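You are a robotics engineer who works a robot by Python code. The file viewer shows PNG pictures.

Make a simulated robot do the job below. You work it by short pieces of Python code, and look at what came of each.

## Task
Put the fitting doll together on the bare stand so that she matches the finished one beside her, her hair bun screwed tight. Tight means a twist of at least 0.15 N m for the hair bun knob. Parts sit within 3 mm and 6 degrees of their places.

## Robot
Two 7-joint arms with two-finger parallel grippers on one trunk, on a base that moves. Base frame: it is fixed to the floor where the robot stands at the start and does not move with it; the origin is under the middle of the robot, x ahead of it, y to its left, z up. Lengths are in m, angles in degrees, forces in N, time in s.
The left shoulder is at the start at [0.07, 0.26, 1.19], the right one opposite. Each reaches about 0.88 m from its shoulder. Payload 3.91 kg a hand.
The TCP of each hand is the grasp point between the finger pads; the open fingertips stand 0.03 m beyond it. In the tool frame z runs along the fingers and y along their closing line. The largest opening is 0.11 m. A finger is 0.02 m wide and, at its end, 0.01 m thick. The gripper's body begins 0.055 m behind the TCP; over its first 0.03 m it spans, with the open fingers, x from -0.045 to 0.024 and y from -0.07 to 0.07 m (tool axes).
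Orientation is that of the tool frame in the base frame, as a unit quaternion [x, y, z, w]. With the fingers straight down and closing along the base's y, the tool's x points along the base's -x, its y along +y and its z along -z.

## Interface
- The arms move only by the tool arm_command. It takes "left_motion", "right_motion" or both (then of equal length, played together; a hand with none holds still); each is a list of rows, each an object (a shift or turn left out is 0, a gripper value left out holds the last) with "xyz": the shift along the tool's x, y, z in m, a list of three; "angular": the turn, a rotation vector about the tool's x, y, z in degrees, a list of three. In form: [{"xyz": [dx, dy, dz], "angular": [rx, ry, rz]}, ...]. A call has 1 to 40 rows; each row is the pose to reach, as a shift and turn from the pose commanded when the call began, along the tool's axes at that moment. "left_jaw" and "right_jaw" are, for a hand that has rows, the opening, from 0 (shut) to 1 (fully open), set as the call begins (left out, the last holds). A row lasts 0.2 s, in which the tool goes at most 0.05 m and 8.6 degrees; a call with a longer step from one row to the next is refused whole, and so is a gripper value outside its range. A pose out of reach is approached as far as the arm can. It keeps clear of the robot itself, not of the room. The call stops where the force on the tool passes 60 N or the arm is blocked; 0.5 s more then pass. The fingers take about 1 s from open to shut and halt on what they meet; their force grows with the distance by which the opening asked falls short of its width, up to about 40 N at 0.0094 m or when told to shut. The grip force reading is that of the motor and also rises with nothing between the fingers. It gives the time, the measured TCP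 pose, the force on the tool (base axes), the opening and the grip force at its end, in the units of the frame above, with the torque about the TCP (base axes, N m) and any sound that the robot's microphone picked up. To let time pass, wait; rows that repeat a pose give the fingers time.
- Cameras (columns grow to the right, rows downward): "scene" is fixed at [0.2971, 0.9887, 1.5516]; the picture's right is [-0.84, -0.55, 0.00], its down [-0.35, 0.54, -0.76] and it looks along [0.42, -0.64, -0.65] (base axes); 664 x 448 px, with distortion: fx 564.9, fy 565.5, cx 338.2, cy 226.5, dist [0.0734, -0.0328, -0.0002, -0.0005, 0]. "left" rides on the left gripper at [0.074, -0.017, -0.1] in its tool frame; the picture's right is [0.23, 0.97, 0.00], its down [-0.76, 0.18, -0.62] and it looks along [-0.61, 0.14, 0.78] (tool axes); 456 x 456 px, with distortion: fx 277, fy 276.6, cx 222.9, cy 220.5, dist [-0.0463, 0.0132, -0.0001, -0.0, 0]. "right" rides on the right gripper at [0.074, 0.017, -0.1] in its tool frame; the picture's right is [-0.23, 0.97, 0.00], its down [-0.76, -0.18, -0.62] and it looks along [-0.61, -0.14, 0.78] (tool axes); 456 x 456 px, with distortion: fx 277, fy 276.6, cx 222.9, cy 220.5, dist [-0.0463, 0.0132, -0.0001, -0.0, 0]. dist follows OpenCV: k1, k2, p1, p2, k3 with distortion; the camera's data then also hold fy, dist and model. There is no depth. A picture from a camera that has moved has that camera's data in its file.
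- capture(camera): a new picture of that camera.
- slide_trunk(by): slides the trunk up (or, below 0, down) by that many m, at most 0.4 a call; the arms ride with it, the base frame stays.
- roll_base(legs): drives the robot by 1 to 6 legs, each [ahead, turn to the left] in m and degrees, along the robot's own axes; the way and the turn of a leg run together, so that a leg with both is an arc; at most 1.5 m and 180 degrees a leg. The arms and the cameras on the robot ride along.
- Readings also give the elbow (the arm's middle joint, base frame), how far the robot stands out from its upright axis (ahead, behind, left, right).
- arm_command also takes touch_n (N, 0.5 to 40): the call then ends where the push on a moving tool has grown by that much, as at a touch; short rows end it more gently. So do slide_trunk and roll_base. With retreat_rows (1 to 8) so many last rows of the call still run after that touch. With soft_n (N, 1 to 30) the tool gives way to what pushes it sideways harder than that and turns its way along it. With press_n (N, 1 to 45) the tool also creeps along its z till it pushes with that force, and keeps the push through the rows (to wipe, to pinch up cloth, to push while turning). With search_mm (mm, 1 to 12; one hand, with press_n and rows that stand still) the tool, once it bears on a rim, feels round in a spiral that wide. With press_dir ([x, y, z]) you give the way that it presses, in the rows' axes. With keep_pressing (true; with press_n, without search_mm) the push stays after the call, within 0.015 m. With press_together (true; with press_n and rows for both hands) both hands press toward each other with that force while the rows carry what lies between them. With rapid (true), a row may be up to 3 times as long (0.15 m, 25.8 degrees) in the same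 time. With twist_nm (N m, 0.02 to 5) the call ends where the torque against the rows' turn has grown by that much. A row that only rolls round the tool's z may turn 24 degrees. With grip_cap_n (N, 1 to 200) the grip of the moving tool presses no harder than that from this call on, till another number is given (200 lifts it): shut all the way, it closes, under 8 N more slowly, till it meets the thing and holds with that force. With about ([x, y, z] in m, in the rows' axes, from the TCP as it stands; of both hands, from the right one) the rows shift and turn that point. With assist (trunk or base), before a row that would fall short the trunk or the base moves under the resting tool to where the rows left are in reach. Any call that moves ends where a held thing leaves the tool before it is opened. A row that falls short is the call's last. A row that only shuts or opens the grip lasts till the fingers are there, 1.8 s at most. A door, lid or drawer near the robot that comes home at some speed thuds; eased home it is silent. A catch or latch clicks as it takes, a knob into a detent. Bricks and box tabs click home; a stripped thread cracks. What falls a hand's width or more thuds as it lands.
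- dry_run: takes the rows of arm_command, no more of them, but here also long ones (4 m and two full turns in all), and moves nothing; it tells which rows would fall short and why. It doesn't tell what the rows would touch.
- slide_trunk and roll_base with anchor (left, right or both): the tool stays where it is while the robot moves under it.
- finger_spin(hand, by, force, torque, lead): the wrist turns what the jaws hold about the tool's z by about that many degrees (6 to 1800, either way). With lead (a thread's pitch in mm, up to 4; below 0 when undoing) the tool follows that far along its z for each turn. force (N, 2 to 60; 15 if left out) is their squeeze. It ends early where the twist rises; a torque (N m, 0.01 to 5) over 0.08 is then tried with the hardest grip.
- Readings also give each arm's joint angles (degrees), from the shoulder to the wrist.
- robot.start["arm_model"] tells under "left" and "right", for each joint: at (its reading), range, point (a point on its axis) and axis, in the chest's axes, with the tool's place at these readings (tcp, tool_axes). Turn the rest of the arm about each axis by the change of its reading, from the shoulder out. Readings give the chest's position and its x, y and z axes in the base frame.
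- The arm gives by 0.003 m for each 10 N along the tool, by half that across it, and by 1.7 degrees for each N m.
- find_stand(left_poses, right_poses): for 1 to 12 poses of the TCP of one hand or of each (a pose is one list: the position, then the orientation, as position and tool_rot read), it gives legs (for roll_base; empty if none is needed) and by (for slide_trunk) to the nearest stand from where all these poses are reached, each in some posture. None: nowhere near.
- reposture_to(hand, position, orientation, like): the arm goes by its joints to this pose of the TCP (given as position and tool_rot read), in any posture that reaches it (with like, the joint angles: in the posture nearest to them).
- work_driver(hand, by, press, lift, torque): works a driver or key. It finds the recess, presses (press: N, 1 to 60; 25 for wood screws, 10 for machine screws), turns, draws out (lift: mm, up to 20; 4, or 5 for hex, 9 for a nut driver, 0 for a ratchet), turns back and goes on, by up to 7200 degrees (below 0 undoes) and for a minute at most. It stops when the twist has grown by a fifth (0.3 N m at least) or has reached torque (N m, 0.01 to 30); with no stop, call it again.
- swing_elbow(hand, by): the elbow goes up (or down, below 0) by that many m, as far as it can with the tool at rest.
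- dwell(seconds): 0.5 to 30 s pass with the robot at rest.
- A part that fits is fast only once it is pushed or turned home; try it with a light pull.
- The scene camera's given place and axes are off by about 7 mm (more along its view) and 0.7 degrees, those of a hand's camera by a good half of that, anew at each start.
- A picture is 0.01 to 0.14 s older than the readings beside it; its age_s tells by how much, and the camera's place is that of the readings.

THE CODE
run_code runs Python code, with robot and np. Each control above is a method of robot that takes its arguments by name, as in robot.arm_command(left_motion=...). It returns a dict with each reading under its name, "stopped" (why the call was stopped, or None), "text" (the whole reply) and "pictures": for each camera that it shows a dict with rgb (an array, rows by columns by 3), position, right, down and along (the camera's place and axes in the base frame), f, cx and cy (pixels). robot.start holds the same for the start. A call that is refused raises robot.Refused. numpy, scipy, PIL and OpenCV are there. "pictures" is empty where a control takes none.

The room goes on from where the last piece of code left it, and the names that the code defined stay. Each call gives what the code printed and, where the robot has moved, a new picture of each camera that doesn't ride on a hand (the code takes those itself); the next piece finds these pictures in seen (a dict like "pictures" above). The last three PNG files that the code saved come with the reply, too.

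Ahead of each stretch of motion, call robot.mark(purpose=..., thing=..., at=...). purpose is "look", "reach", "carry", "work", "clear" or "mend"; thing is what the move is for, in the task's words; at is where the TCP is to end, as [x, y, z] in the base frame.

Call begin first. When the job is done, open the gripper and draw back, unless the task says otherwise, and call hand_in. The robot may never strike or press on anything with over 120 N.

Request:
begin()

```text
The code runs in /workdir/runs/start0.
time_s: 0.0
left_position: [0.4198, 0.4384, 1.1127]
left_tool_rot: [0.0, 1.0, 0.0, 0.0]
left_wrist_force: [0.3, 0.8, 0.3]
left_ft_torque: [-0.02, -0.01, 0.0]
left_grip_width: 0.1102
left_gripper_force: 0.1
left_joint angles: [-20.8, 133.7, 22.7, 116.8, -65.2, 33.1, 141.1]
left_elbow: [0.1955, 0.5278, 1.4294]
right_position: [0.456, 0.0203, 1.067]
right_tool_rot: [0.0, 1.0, -0.001, 0.0]
right_wrist_force: [0.3, -0.9, -0.3]
right_ft_torque: [0.01, 0.01, 0.0]
right_grip_width: 0.11
right_gripper_force: 0.2
right_joint angles: [117.7, -2.0, -99.3, 96.2, -76.5, 26.4, -171.0]
right_elbow: [0.4051, -0.2172, 1.3607]
trunk travel left (down, up): [-0.7, 0.24]
robot x, y, heading: [0.0018, -0.0014, 0.3]
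stands out: [0.502, 0.284, 0.61, 0.323]
chest position: [-0.0001, 0.0, 1.1904]
chest axes: [[1.0, 0.0, -0.0002], [0.0, 1.0, -0.0002], [0.0002, 0.0002, 1.0]]
at 0 s; pictures: scene
```

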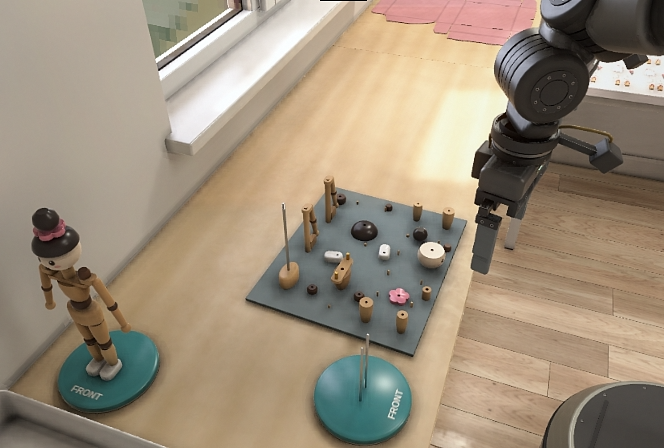

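```python
from PIL import Image
import cv2, json
print(robot.start.keys())
print(robot.start['arm_model'])
P={}
for c in ['scene','left','right']:
    r=robot.capture(camera=c)
    p=r['pictures'][c]
    P[c]=p
    print(c,{k:v for k,v in p.items() if k!='rgb'})
print(r['text'])
im=Image.fromarray(P['scene']['rgb'])
im.crop((230,160,480,448)).resize((1250,1440),Image.LANCZOS).save('a.png')
im.crop((0,190,200,430)).resize((1000,1200),Image.LANCZOS).save('b.png')
Image.fromarray(np.hstack([P['left']['rgb'],P['right']['rgb']])).resize((1824,912),Image.LANCZOS).save('c.png')
```

```text
dict_keys(['stopped', 'text', 'time_s', 'left_position', 'left_tool_rot', 'left_wrist_force', 'left_ft_torque', 'left_grip_width', 'left_gripper_force', 'left_joint angles', 'left_elbow', 'right_position', 'right_tool_rot', 'right_wrist_force', 'right_ft_torque', 'right_grip_width', 'right_gripper_force', 'right_joint angles', 'right_elbow', 'trunk travel left (down, up)', 'robot x, y, heading', 'stands out', 'chest position', 'chest axes', 'pictures', 'arm_model'])
{'left': {'at': [-20.83, 133.67, 22.65, 116.76, -65.23, 33.08, 141.11], 'range': [[-66.0, 170.0], [-23.0, 147.0], [-147.0, 147.0], [2.0, 144.0], [-84.0, 84.0], [-115.0, 115.0], [-172.0, 172.0]], 'point': [[0.0698, 0.1875, 0.0001], [0.0698, 0.2599, 0.0001], [0.0977, 0.342, 0.0734], [0.1925, 0.5253, 0.2423], [0.3863, 0.411, 0.1778], [0.4193, 0.4375, 0.1128], [0.4193, 0.4375, 0.0578]], 'axis': [[0.0, -1.0, -0.0002], [0.9347, 0.0001, -0.3554], [-0.2454, -0.7232, -0.6455], [0.1228, 0.6373, -0.7607], [-0.6521, -0.5261, -0.546], [-0.6279, 0.7783, 0.0], [-0.0002, -0.0002, 1.0]], 'slides': [False, False, False, False, False, False, False], 'tcp': [0.4193, 0.4376, -0.0772], 'tool_axes': [[-1.0, -0.0001, -0.0002], [-0.0001, 1.0, 0.0002], [0.0002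, 0.0002, -1.0]]}, 'right': {'at': [117.68, -1.95, -99.34, 96.18, -76.55, 26.38, -171.02], 'range': [[-66.0, 170.0], [-23.0, 147.0], [-147.0, 147.0], [2.0, 144.0], [-84.0, 84.0], [-115.0, 115.0], [-172.0, 172.0]], 'point': [[0.0698, -0.188, 0.0], [0.0698, -0.2604, 0.0], [0.1703, -0.2566, 0.0528], [0.4061, -0.217, 0.1708], [0.422, 0.014, 0.1363], [0.456, 0.0195, 0.0669], [0.456, 0.0195, 0.0119]], 'axis': [[0.0, -1.0, -0.0002], [0.4647, 0.0002, -0.8855], [0.8849, 0.0339, 0.4645], [-0.4634, 0.1619, 0.8712], [0.8847, 0.1399, 0.4446], [-0.1563, 0.9877, 0.0003], [0.0002, 0.0003, -1.0]], 'slides': [False, False, False, False, False, False, False], 'tcp': [0.456, 0.0195, -0.1231], 'tool_axes': [[-1.0, -0.0002, -0.0002], [-0.0002, 1.0, 0.0003], [0.0002, 0.0003, -1.0]]}}
scene {'position': array([0.2971, 0.9887, 1.5516]), 'right': array([-0.838 , -0.5456,  0.    ]), 'down': array([-0.3526,  0.5415, -0.7632]), 'along': array([ 0.4165, -0.6396, -0.6461]), 'f': 564.9, 'cx': 338.2, 'cy': 226.5, 'fy': 565.5, 'dist': array([ 0.0734, -0.0328, -0.0002, -0.0005,  0.    ]), 'model': 'radial', 'age_s': 0.037}
left {'position': array([0.3461, 0.4211, 1.213 ]), 'right': array([-2.280e-01,  9.736e-01,  1.000e-04]), 'down': array([0.7609, 0.1781, 0.6239]), 'along': array([ 0.6075,  0.1422, -0.7815]), 'f': 277.0, 'cx': 222.9, 'cy': 220.5, 'fy': 276.6, 'dist': array([-0.0463,  0.0132, -0.0001, -0.    ,  0.    ]), 'model': 'radial', 'age_s': 0.03}
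right {'position': array([0.3822, 0.0378, 1.1661]), 'right': array([ 0.2274,  0.9738, -0.    ]), 'down': array([ 0.7614, -0.1778,  0.6234]), 'along': array([ 0.6072, -0.1418, -0.7818]), 'f': 277.0, 'cx': 222.9, 'cy': 220.5, 'fy': 276.6, 'dist': array([-0.0463,  0.0132, -0.0001, -0.    ,  0.    ]), 'model': 'radial', 'age_s': 0.046}
taken
at 0 s; pictures: a.png, b.png, c.png
```

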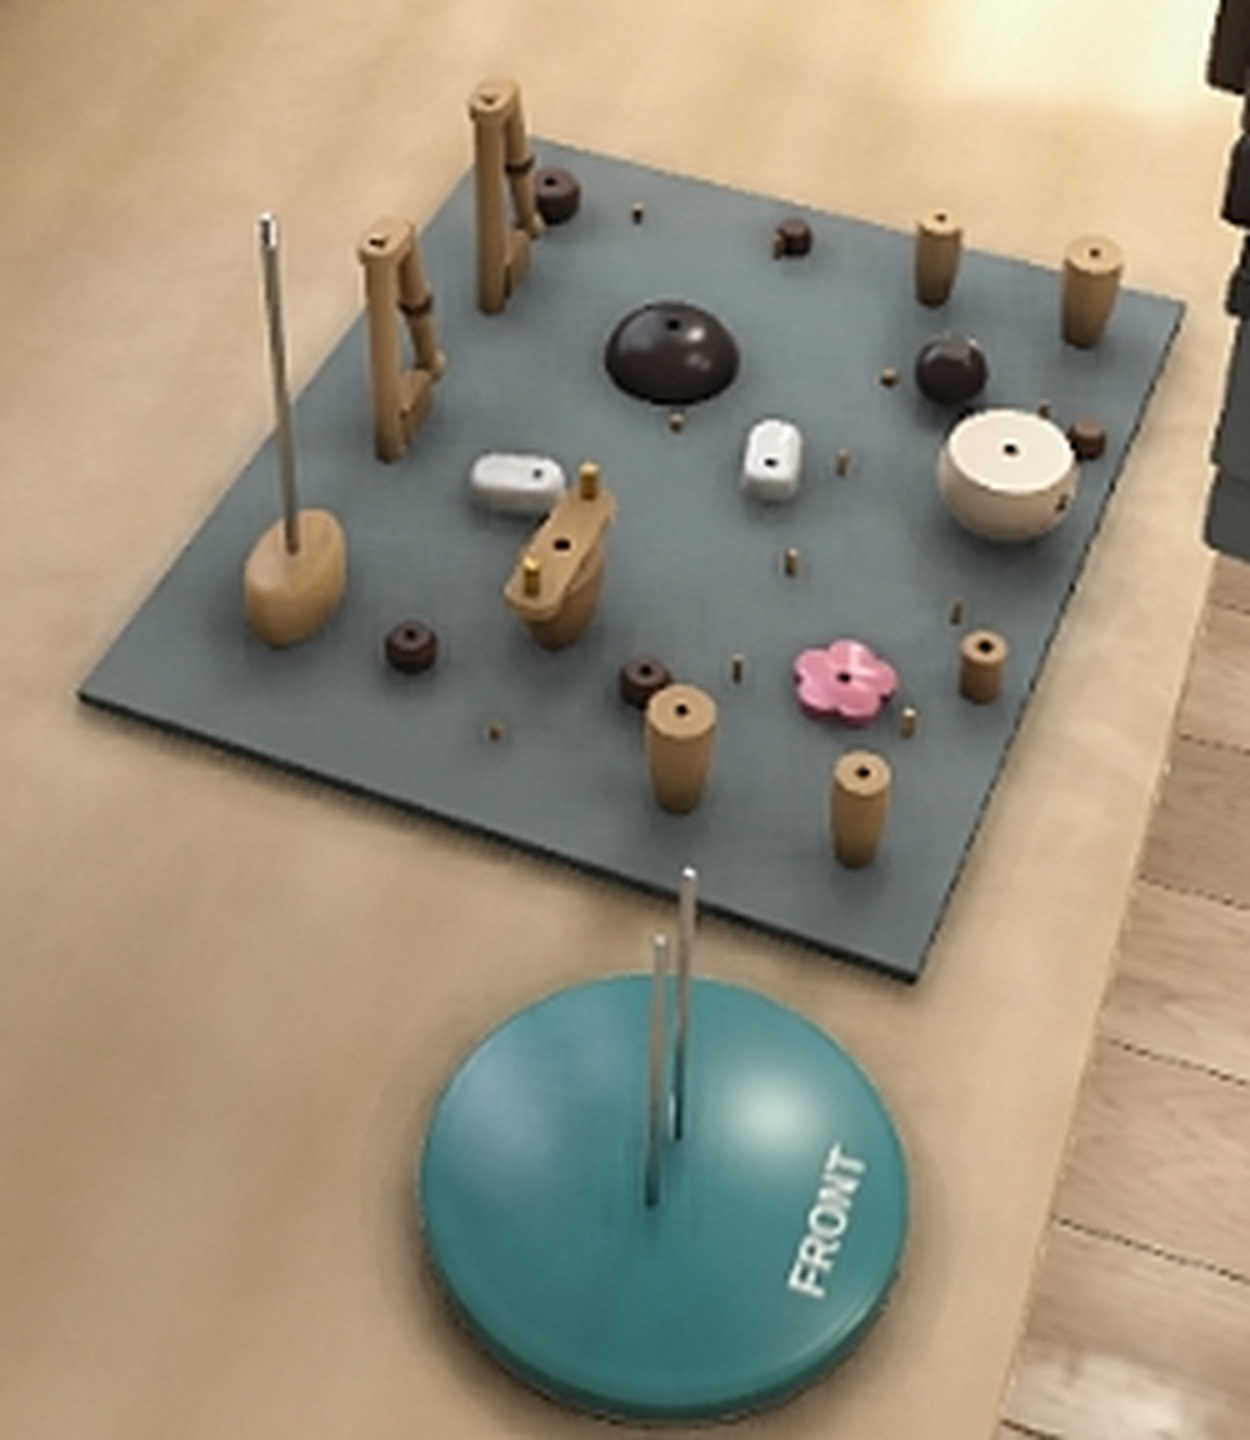

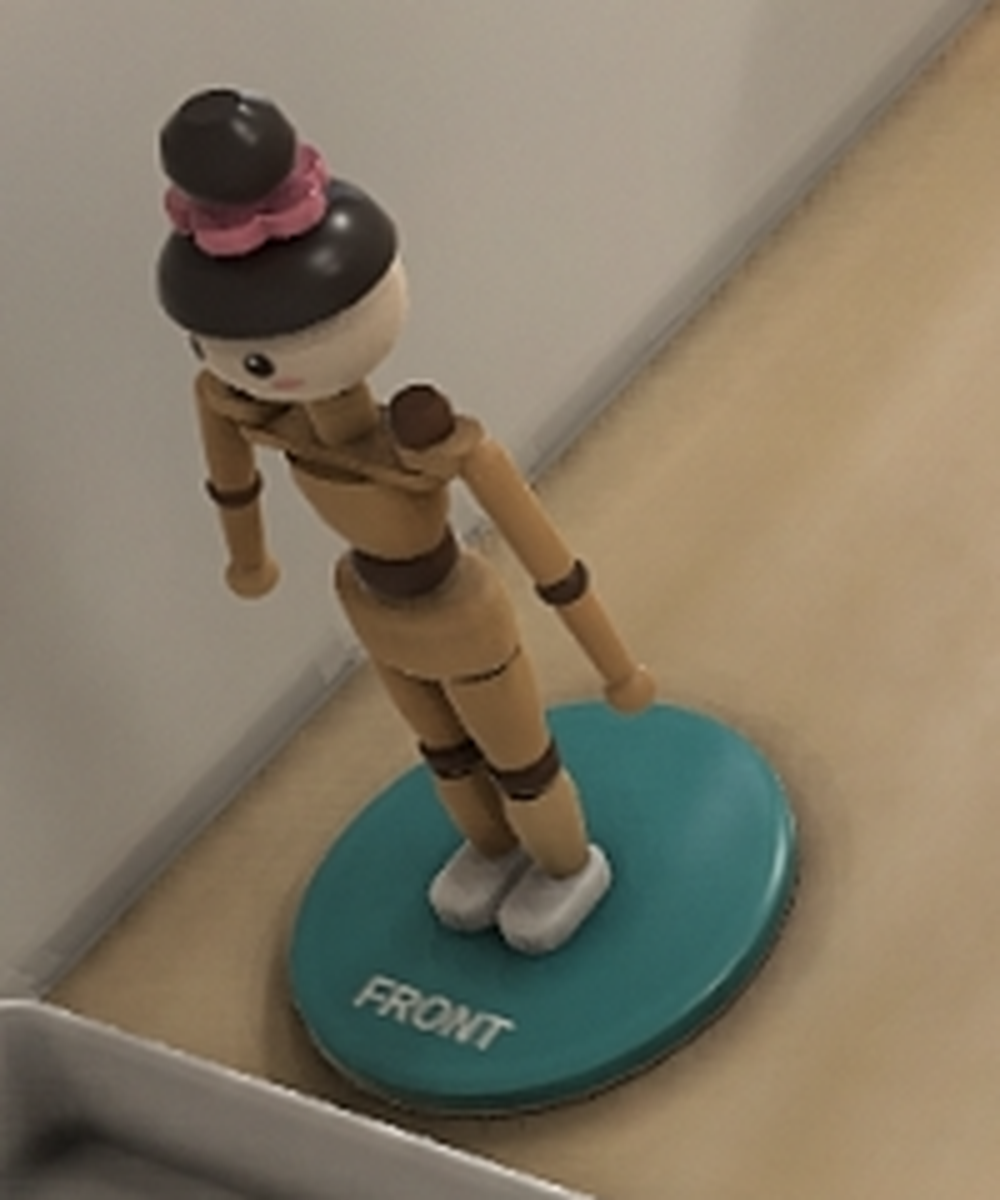

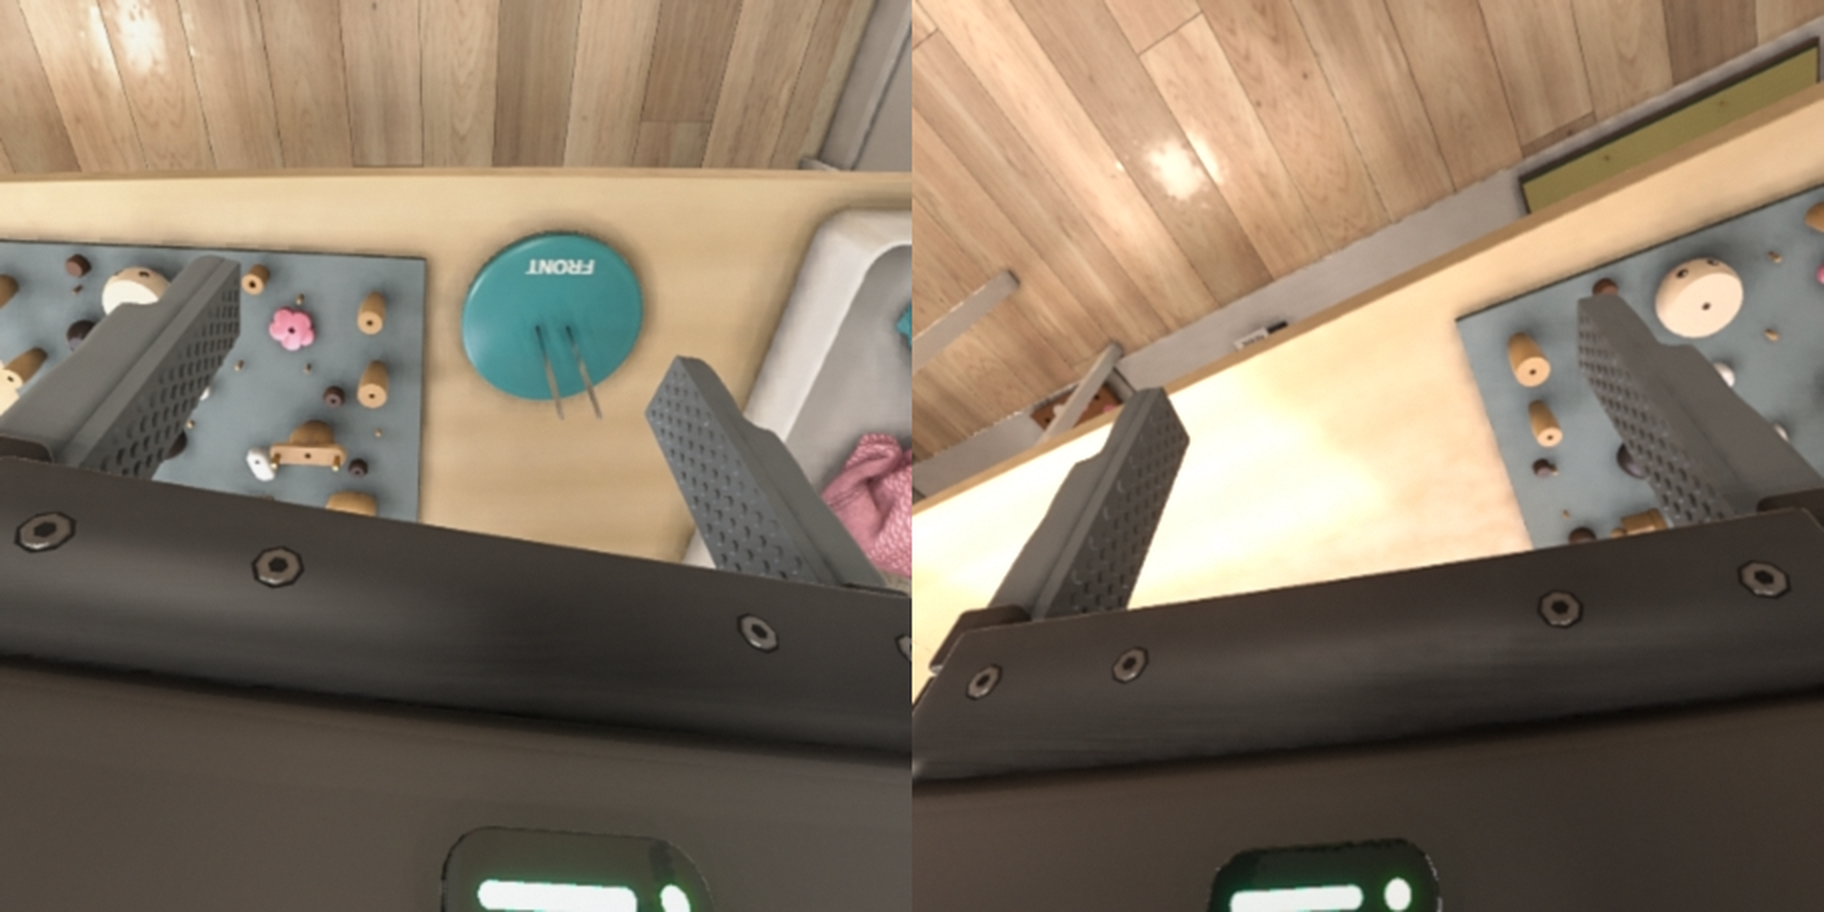

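```python
from scipy.spatial.transform import Rotation as Rot
from scipy.optimize import least_squares
from PIL import ImageDraw
np.set_printoptions(precision=4,suppress=True,linewidth=160)
def cap(c,n=6):
    acc=None
    for i in range(n):
        r=robot.capture(camera=c); p=r['pictures'][c]
        acc=p['rgb'].astype(np.float32) if acc is None else acc+p['rgb']
    p=dict(p); p['rgb']=np.clip(acc/n+0.5,0,255).astype(np.uint8); p['f32']=acc/n; p['name']=c
    p['read']={k:v for k,v in r.items() if k not in('pictures','text')}
    return p
def camR(p):
    M=np.array([p['right'],p['down'],p['along']],float)
    U,S,Vt=np.linalg.svd(M); return U@Vt
def Kmat(p): return np.array([[p['f'],0,p['cx']],[0,p['fy'],p['cy']],[0,0,1.]])
def proj(p,X):
    X=np.asarray(X,float); s=X.ndim==1; X=np.atleast_2d(X)
    c=(X-p['position'])@camR(p).T
    x=c[:,0]/c[:,2]; y=c[:,1]/c[:,2]; k1,k2,p1,p2,k3=p['dist']
    r2=x*x+y*y; d=1+k1*r2+k2*r2*r2+k3*r2**3
    u=p['f']*(x*d+2*p1*x*y+p2*(r2+2*x*x))+p['cx']; v=p['fy']*(y*d+p1*(r2+2*y*y)+2*p2*x*y)+p['cy']
    o=np.stack([u,v],1); return o[0] if s else o
def ray(p,uv):
    n=cv2.undistortPointsIter(np.array([[uv]],float),Kmat(p),np.array(p['dist'],float),None,None,(3,50,1e-10))[0,0]
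    d=camR(p).T@np.array([n[0],n[1],1.]); return d/np.linalg.norm(d)
def onz(p,uv,z):
    d=ray(p,uv); t=(z-p['position'][2])/d[2]; return p['position']+t*d
def tri(obs):
    A=np.zeros((3,3));b=np.zeros(3)
    for p,uv in obs:
        d=ray(p,uv);M=np.eye(3)-np.outer(d,d);A+=M;b+=M@p['position']
    X=np.linalg.solve(A,b)
    return X,[np.round(proj(p,X)-uv,1) for p,uv in obs]
def zoom(p,box,s,fn=None,grid=10,pts=None,gain=1.0,gamma=1.0):
    x0,y0,x1,y1=[int(round(b)) for b in box]
    a=p['f32'] if 'f32' in p else p['rgb'].astype(np.float32)
    a=np.clip(255*(np.clip(a*gain,0,255)/255)**gamma,0,255).astype(np.uint8)
    im=Image.fromarray(a).crop((x0,y0,x1,y1)).resize(((x1-x0)*s,(y1-y0)*s),Image.BICUBIC)
    d=ImageDraw.Draw(im)
    if grid:
        for x in range((x0//grid+1)*grid,x1,grid):
            X=(x-x0+.5)*s; d.line([(X,0),(X,8)],fill=(255,255,0)); d.text((X-8,9),str(x),fill=(255,255,0))
        for y in range((y0//grid+1)*grid,y1,grid):
            Y=(y-y0+.5)*s; d.line([(0,Y),(8,Y)],fill=(255,255,0)); d.text((10,Y-5),str(y),fill=(255,255,0))
        for x in range((x0//grid+1)*grid,x1,grid):
            for y in range((y0//grid+1)*grid,y1,grid):
                X=(x-x0+.5)*s;Y=(y-y0+.5)*s; d.point([(X,Y),(X+1,Y),(X-1,Y),(X,Y+1),(X,Y-1)],fill=(255,255,0))
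    if pts is not None:
        for q in pts:
            X=(q[0]-x0+.5)*s;Y=(q[1]-y0+.5)*s; d.ellipse([X-1.5,Y-1.5,X+1.5,Y+1.5],fill=(255,0,0))
    if fn: im.save(fn)
    return im
S0=cap('scene',30);L0=cap('left',20);R0=cap('right',20)
zoom(S0,(240,165,360,310),10,'a.png',gamma=0.8)
zoom(S0,(340,185,475,365),9,'b.png',gamma=0.8)
zoom(S0,(20,200,170,420),7,'c.png',gamma=0.7)
print(robot.capture(camera='scene')['time_s'])
```

```text
Traceback (most recent call last):
  File "code2", line 59, in <module>
    print(robot.capture(camera='scene')['time_s'])
          ~~~~~~~~~~~~~~~~~~~~~~~~~~~~~^^^^^^^^^^
KeyError: 'time_s'
at 0 s; pictures: a.png, b.png, c.png
```

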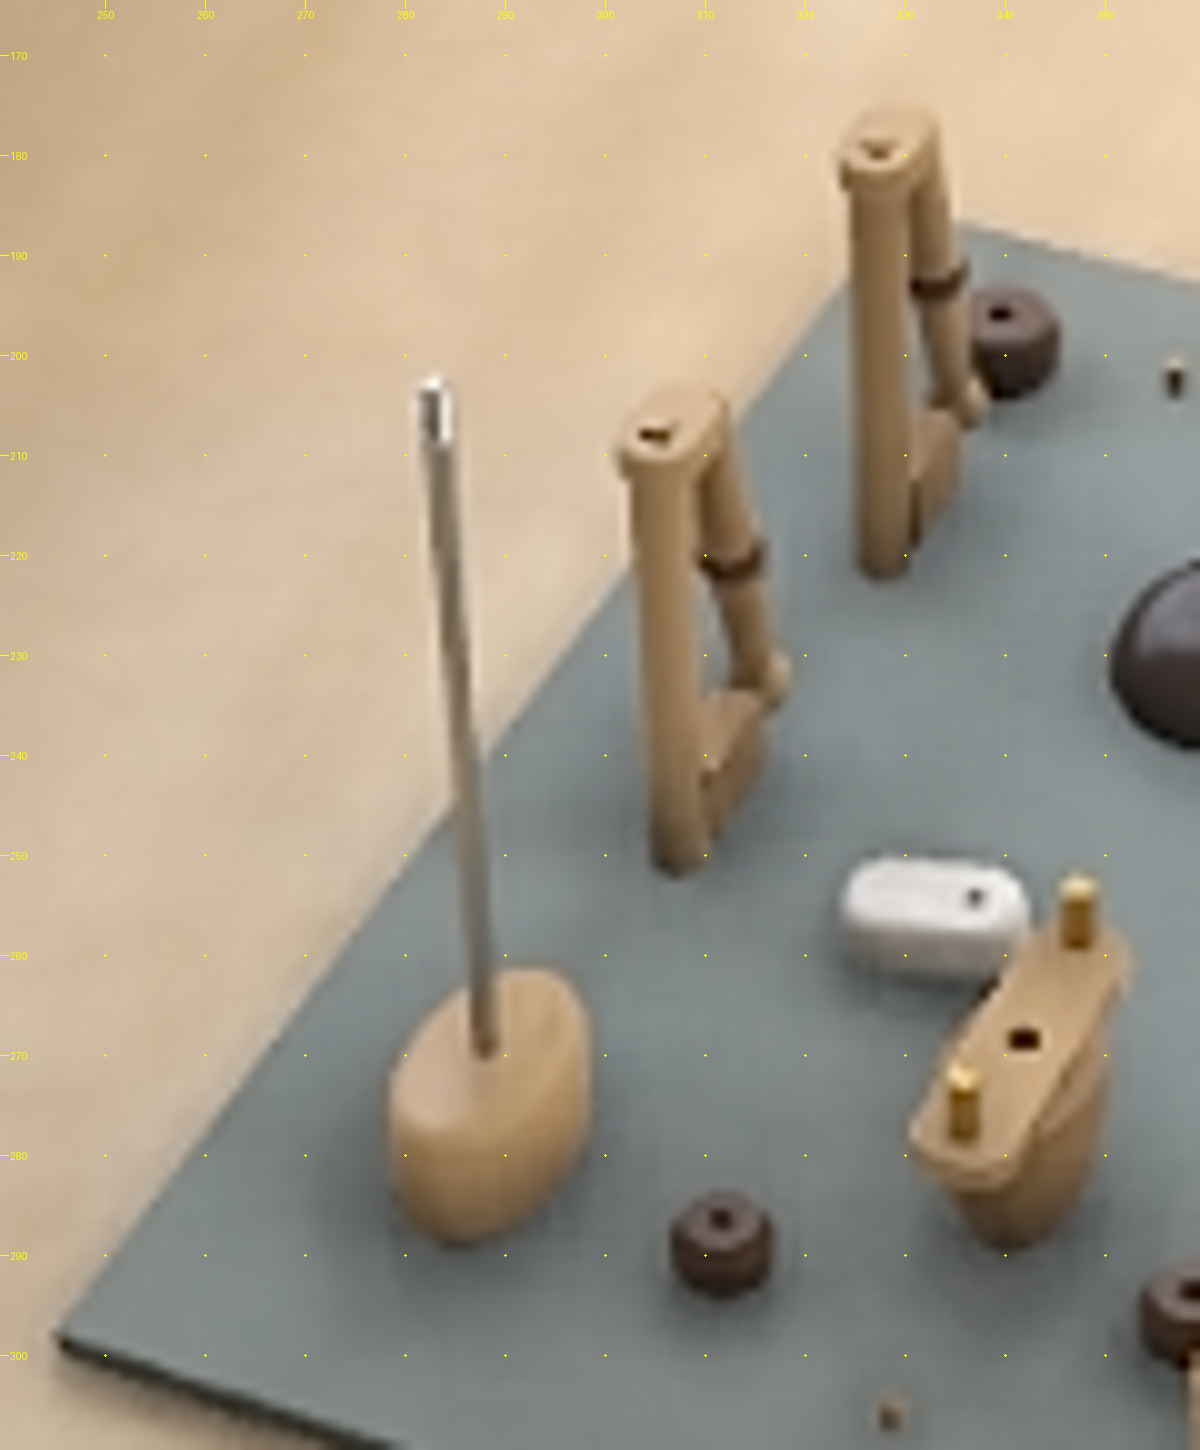

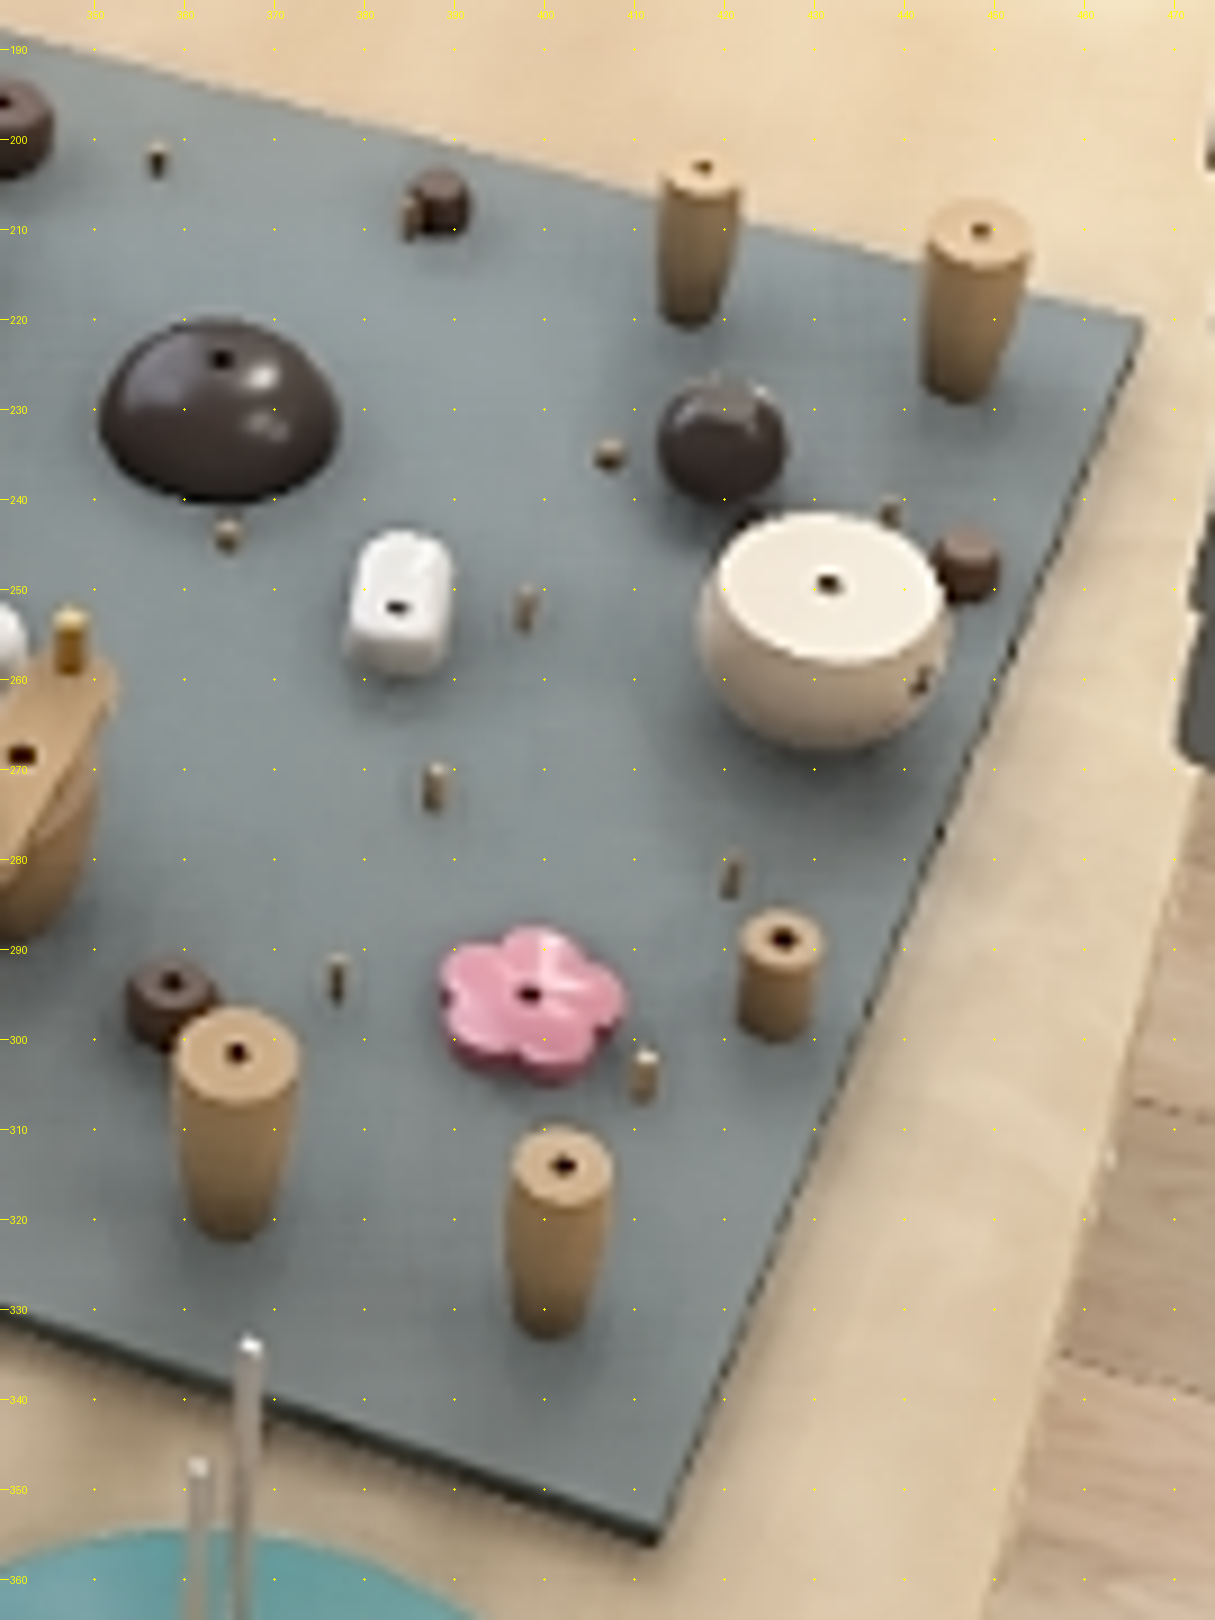

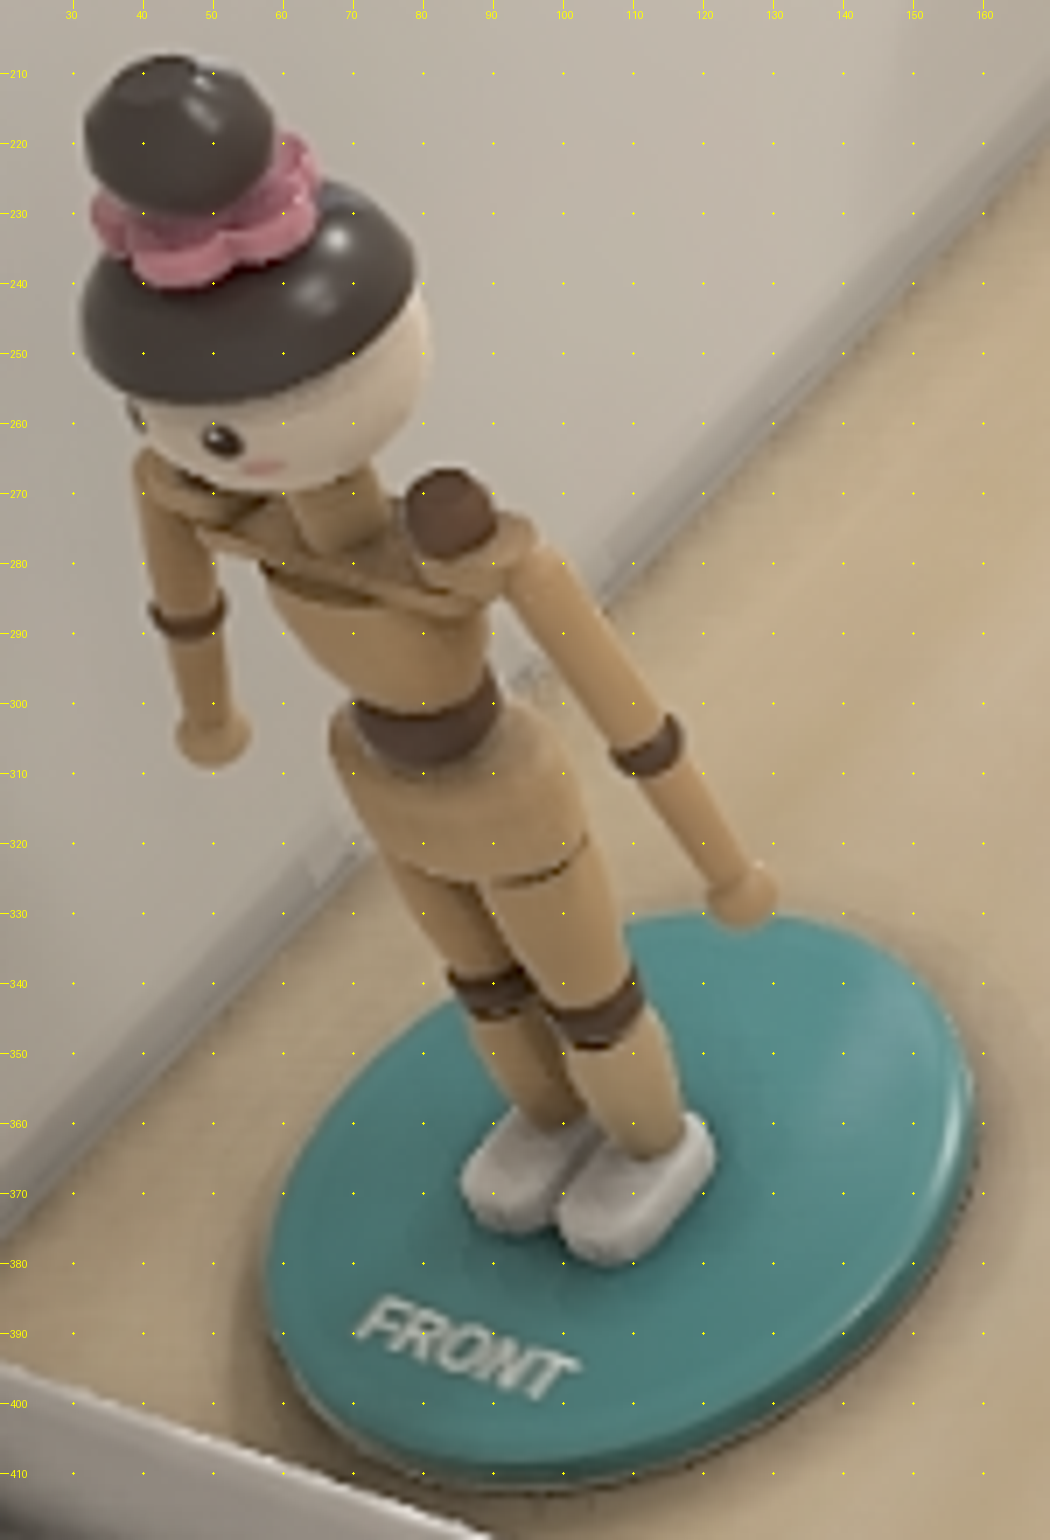

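```python
zoom(L0,(0,110,220,270),7,'a.png')
zoom(L0,(220,105,340,220),10,'b.png')
zoom(R0,(260,80,456,280),7,'c.png')
```

```text
at 0 s; pictures: a.png, b.png, c.png
```

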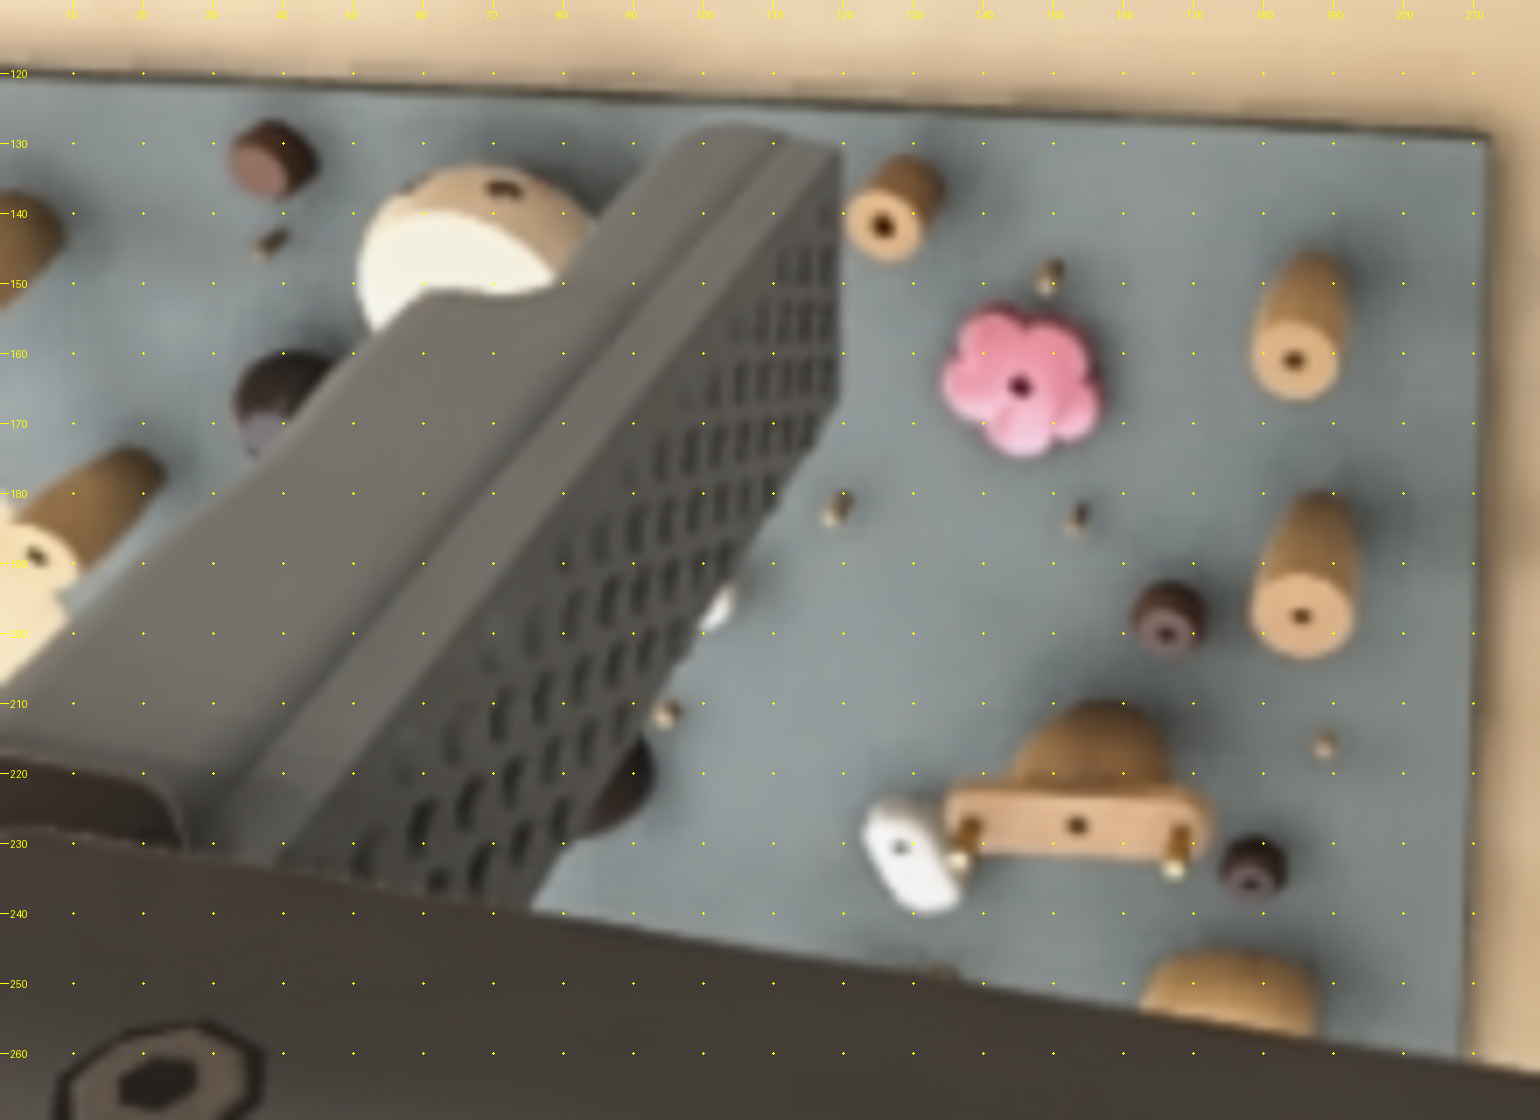

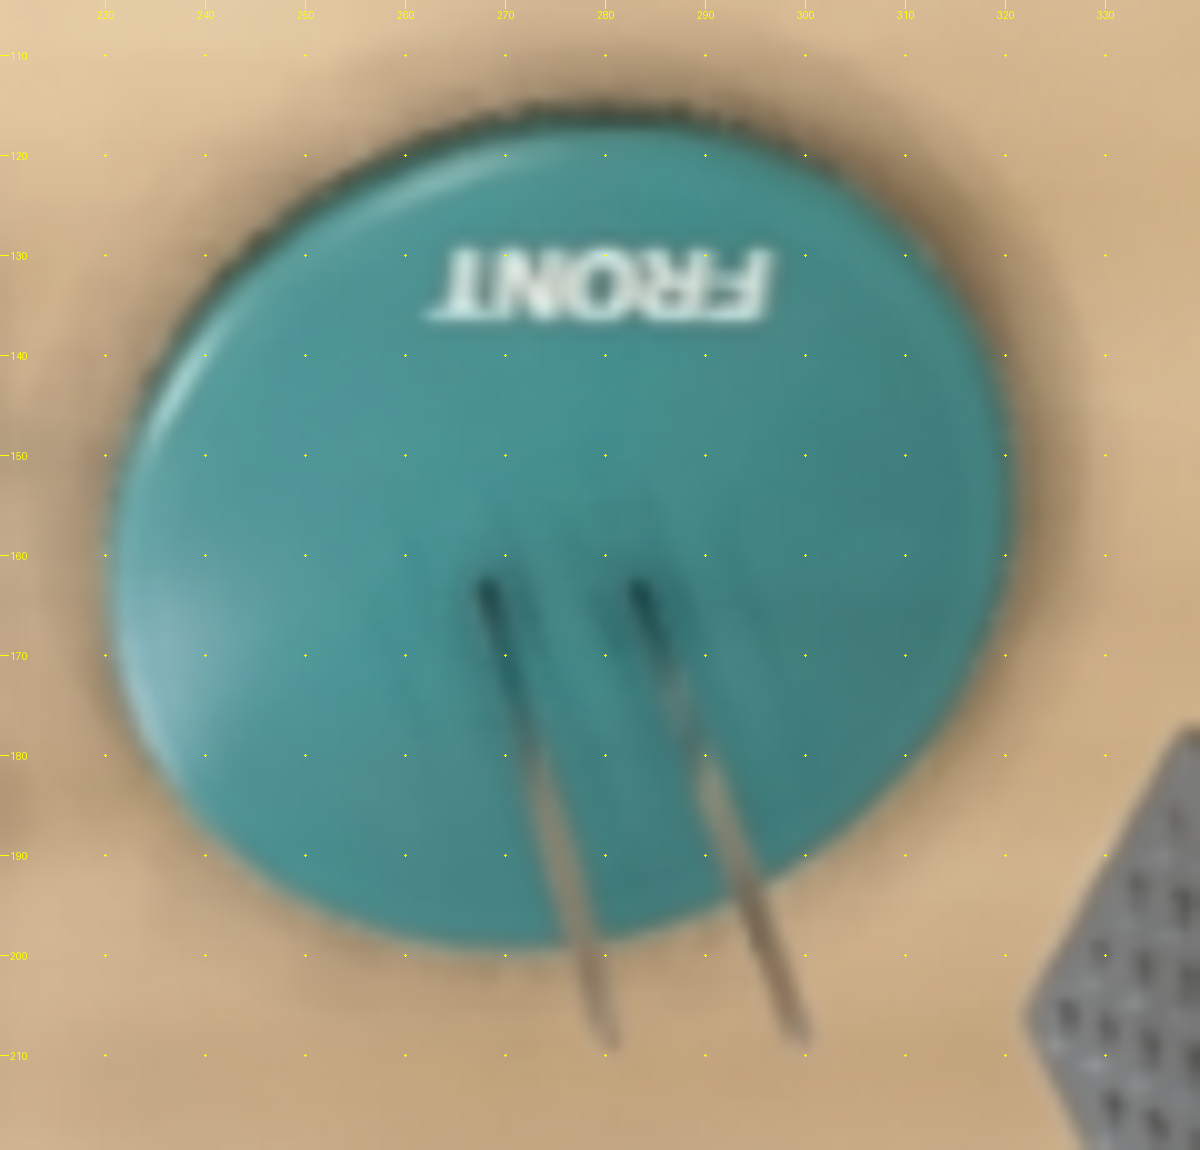

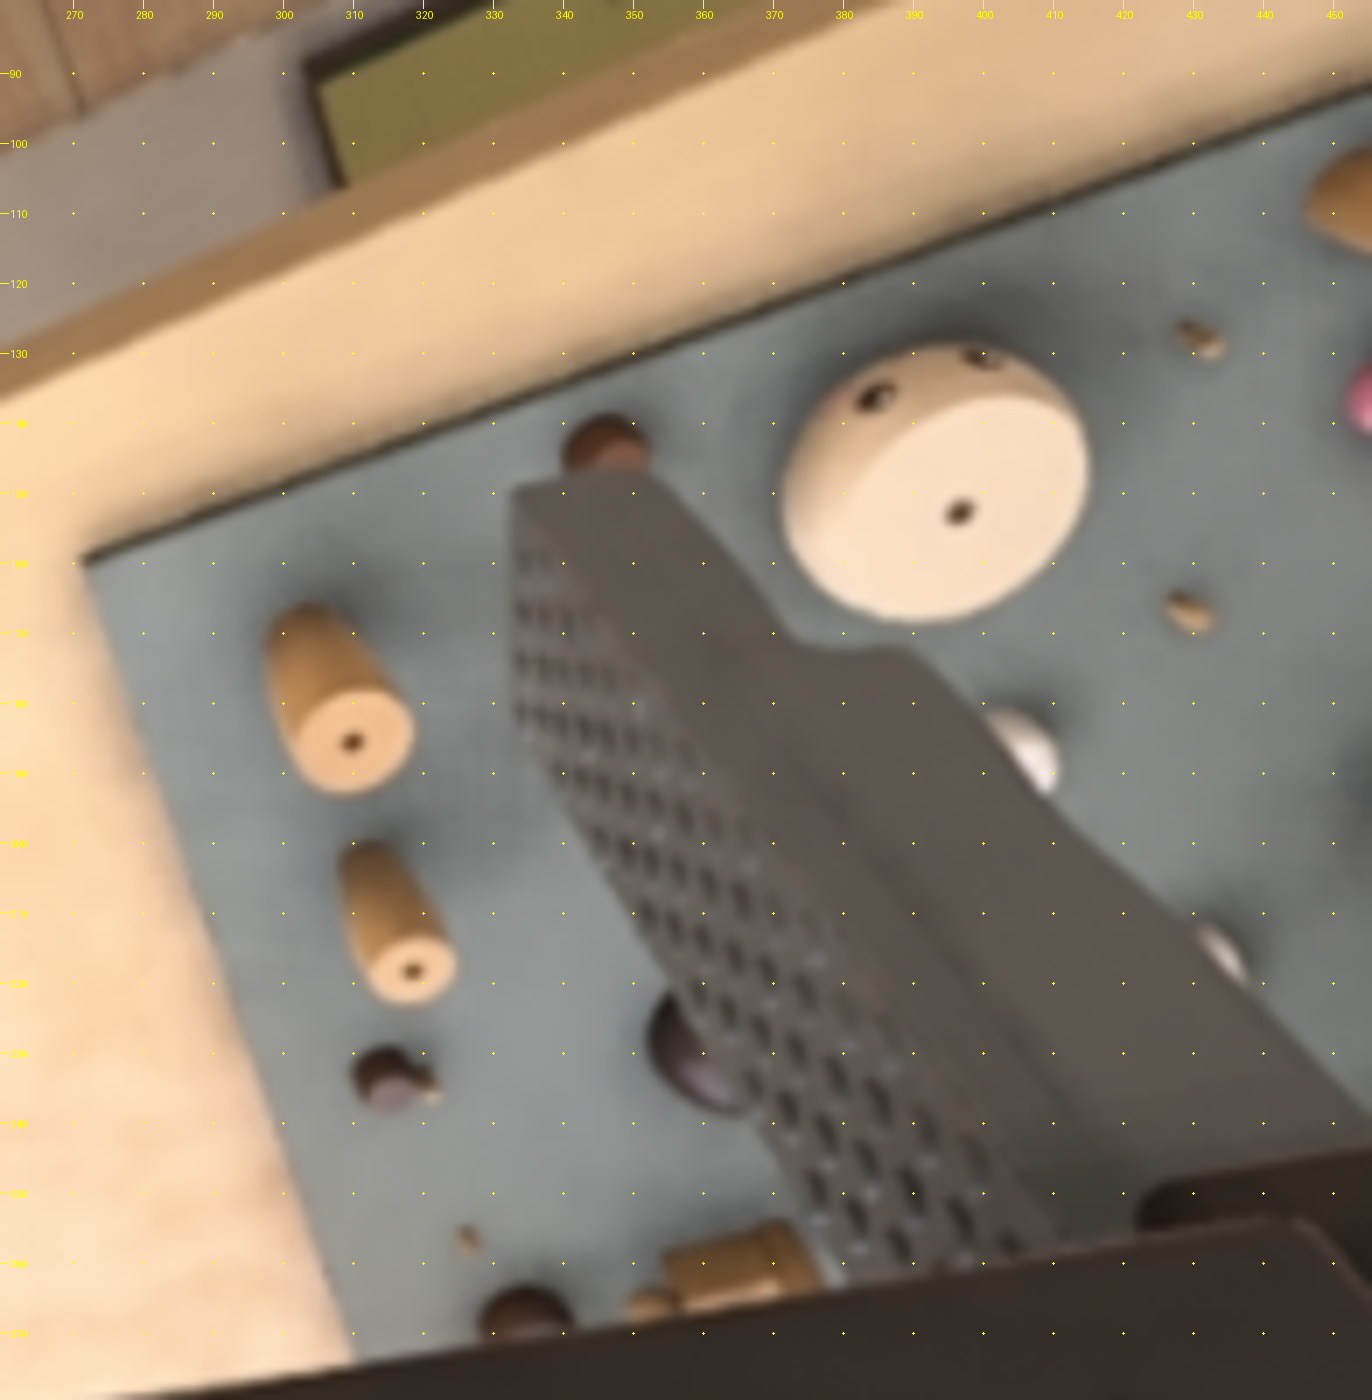

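```python
zoom(S0,(305,320,425,448),10,'a.png')
```

```text
at 0 s; pictures: a.png
```

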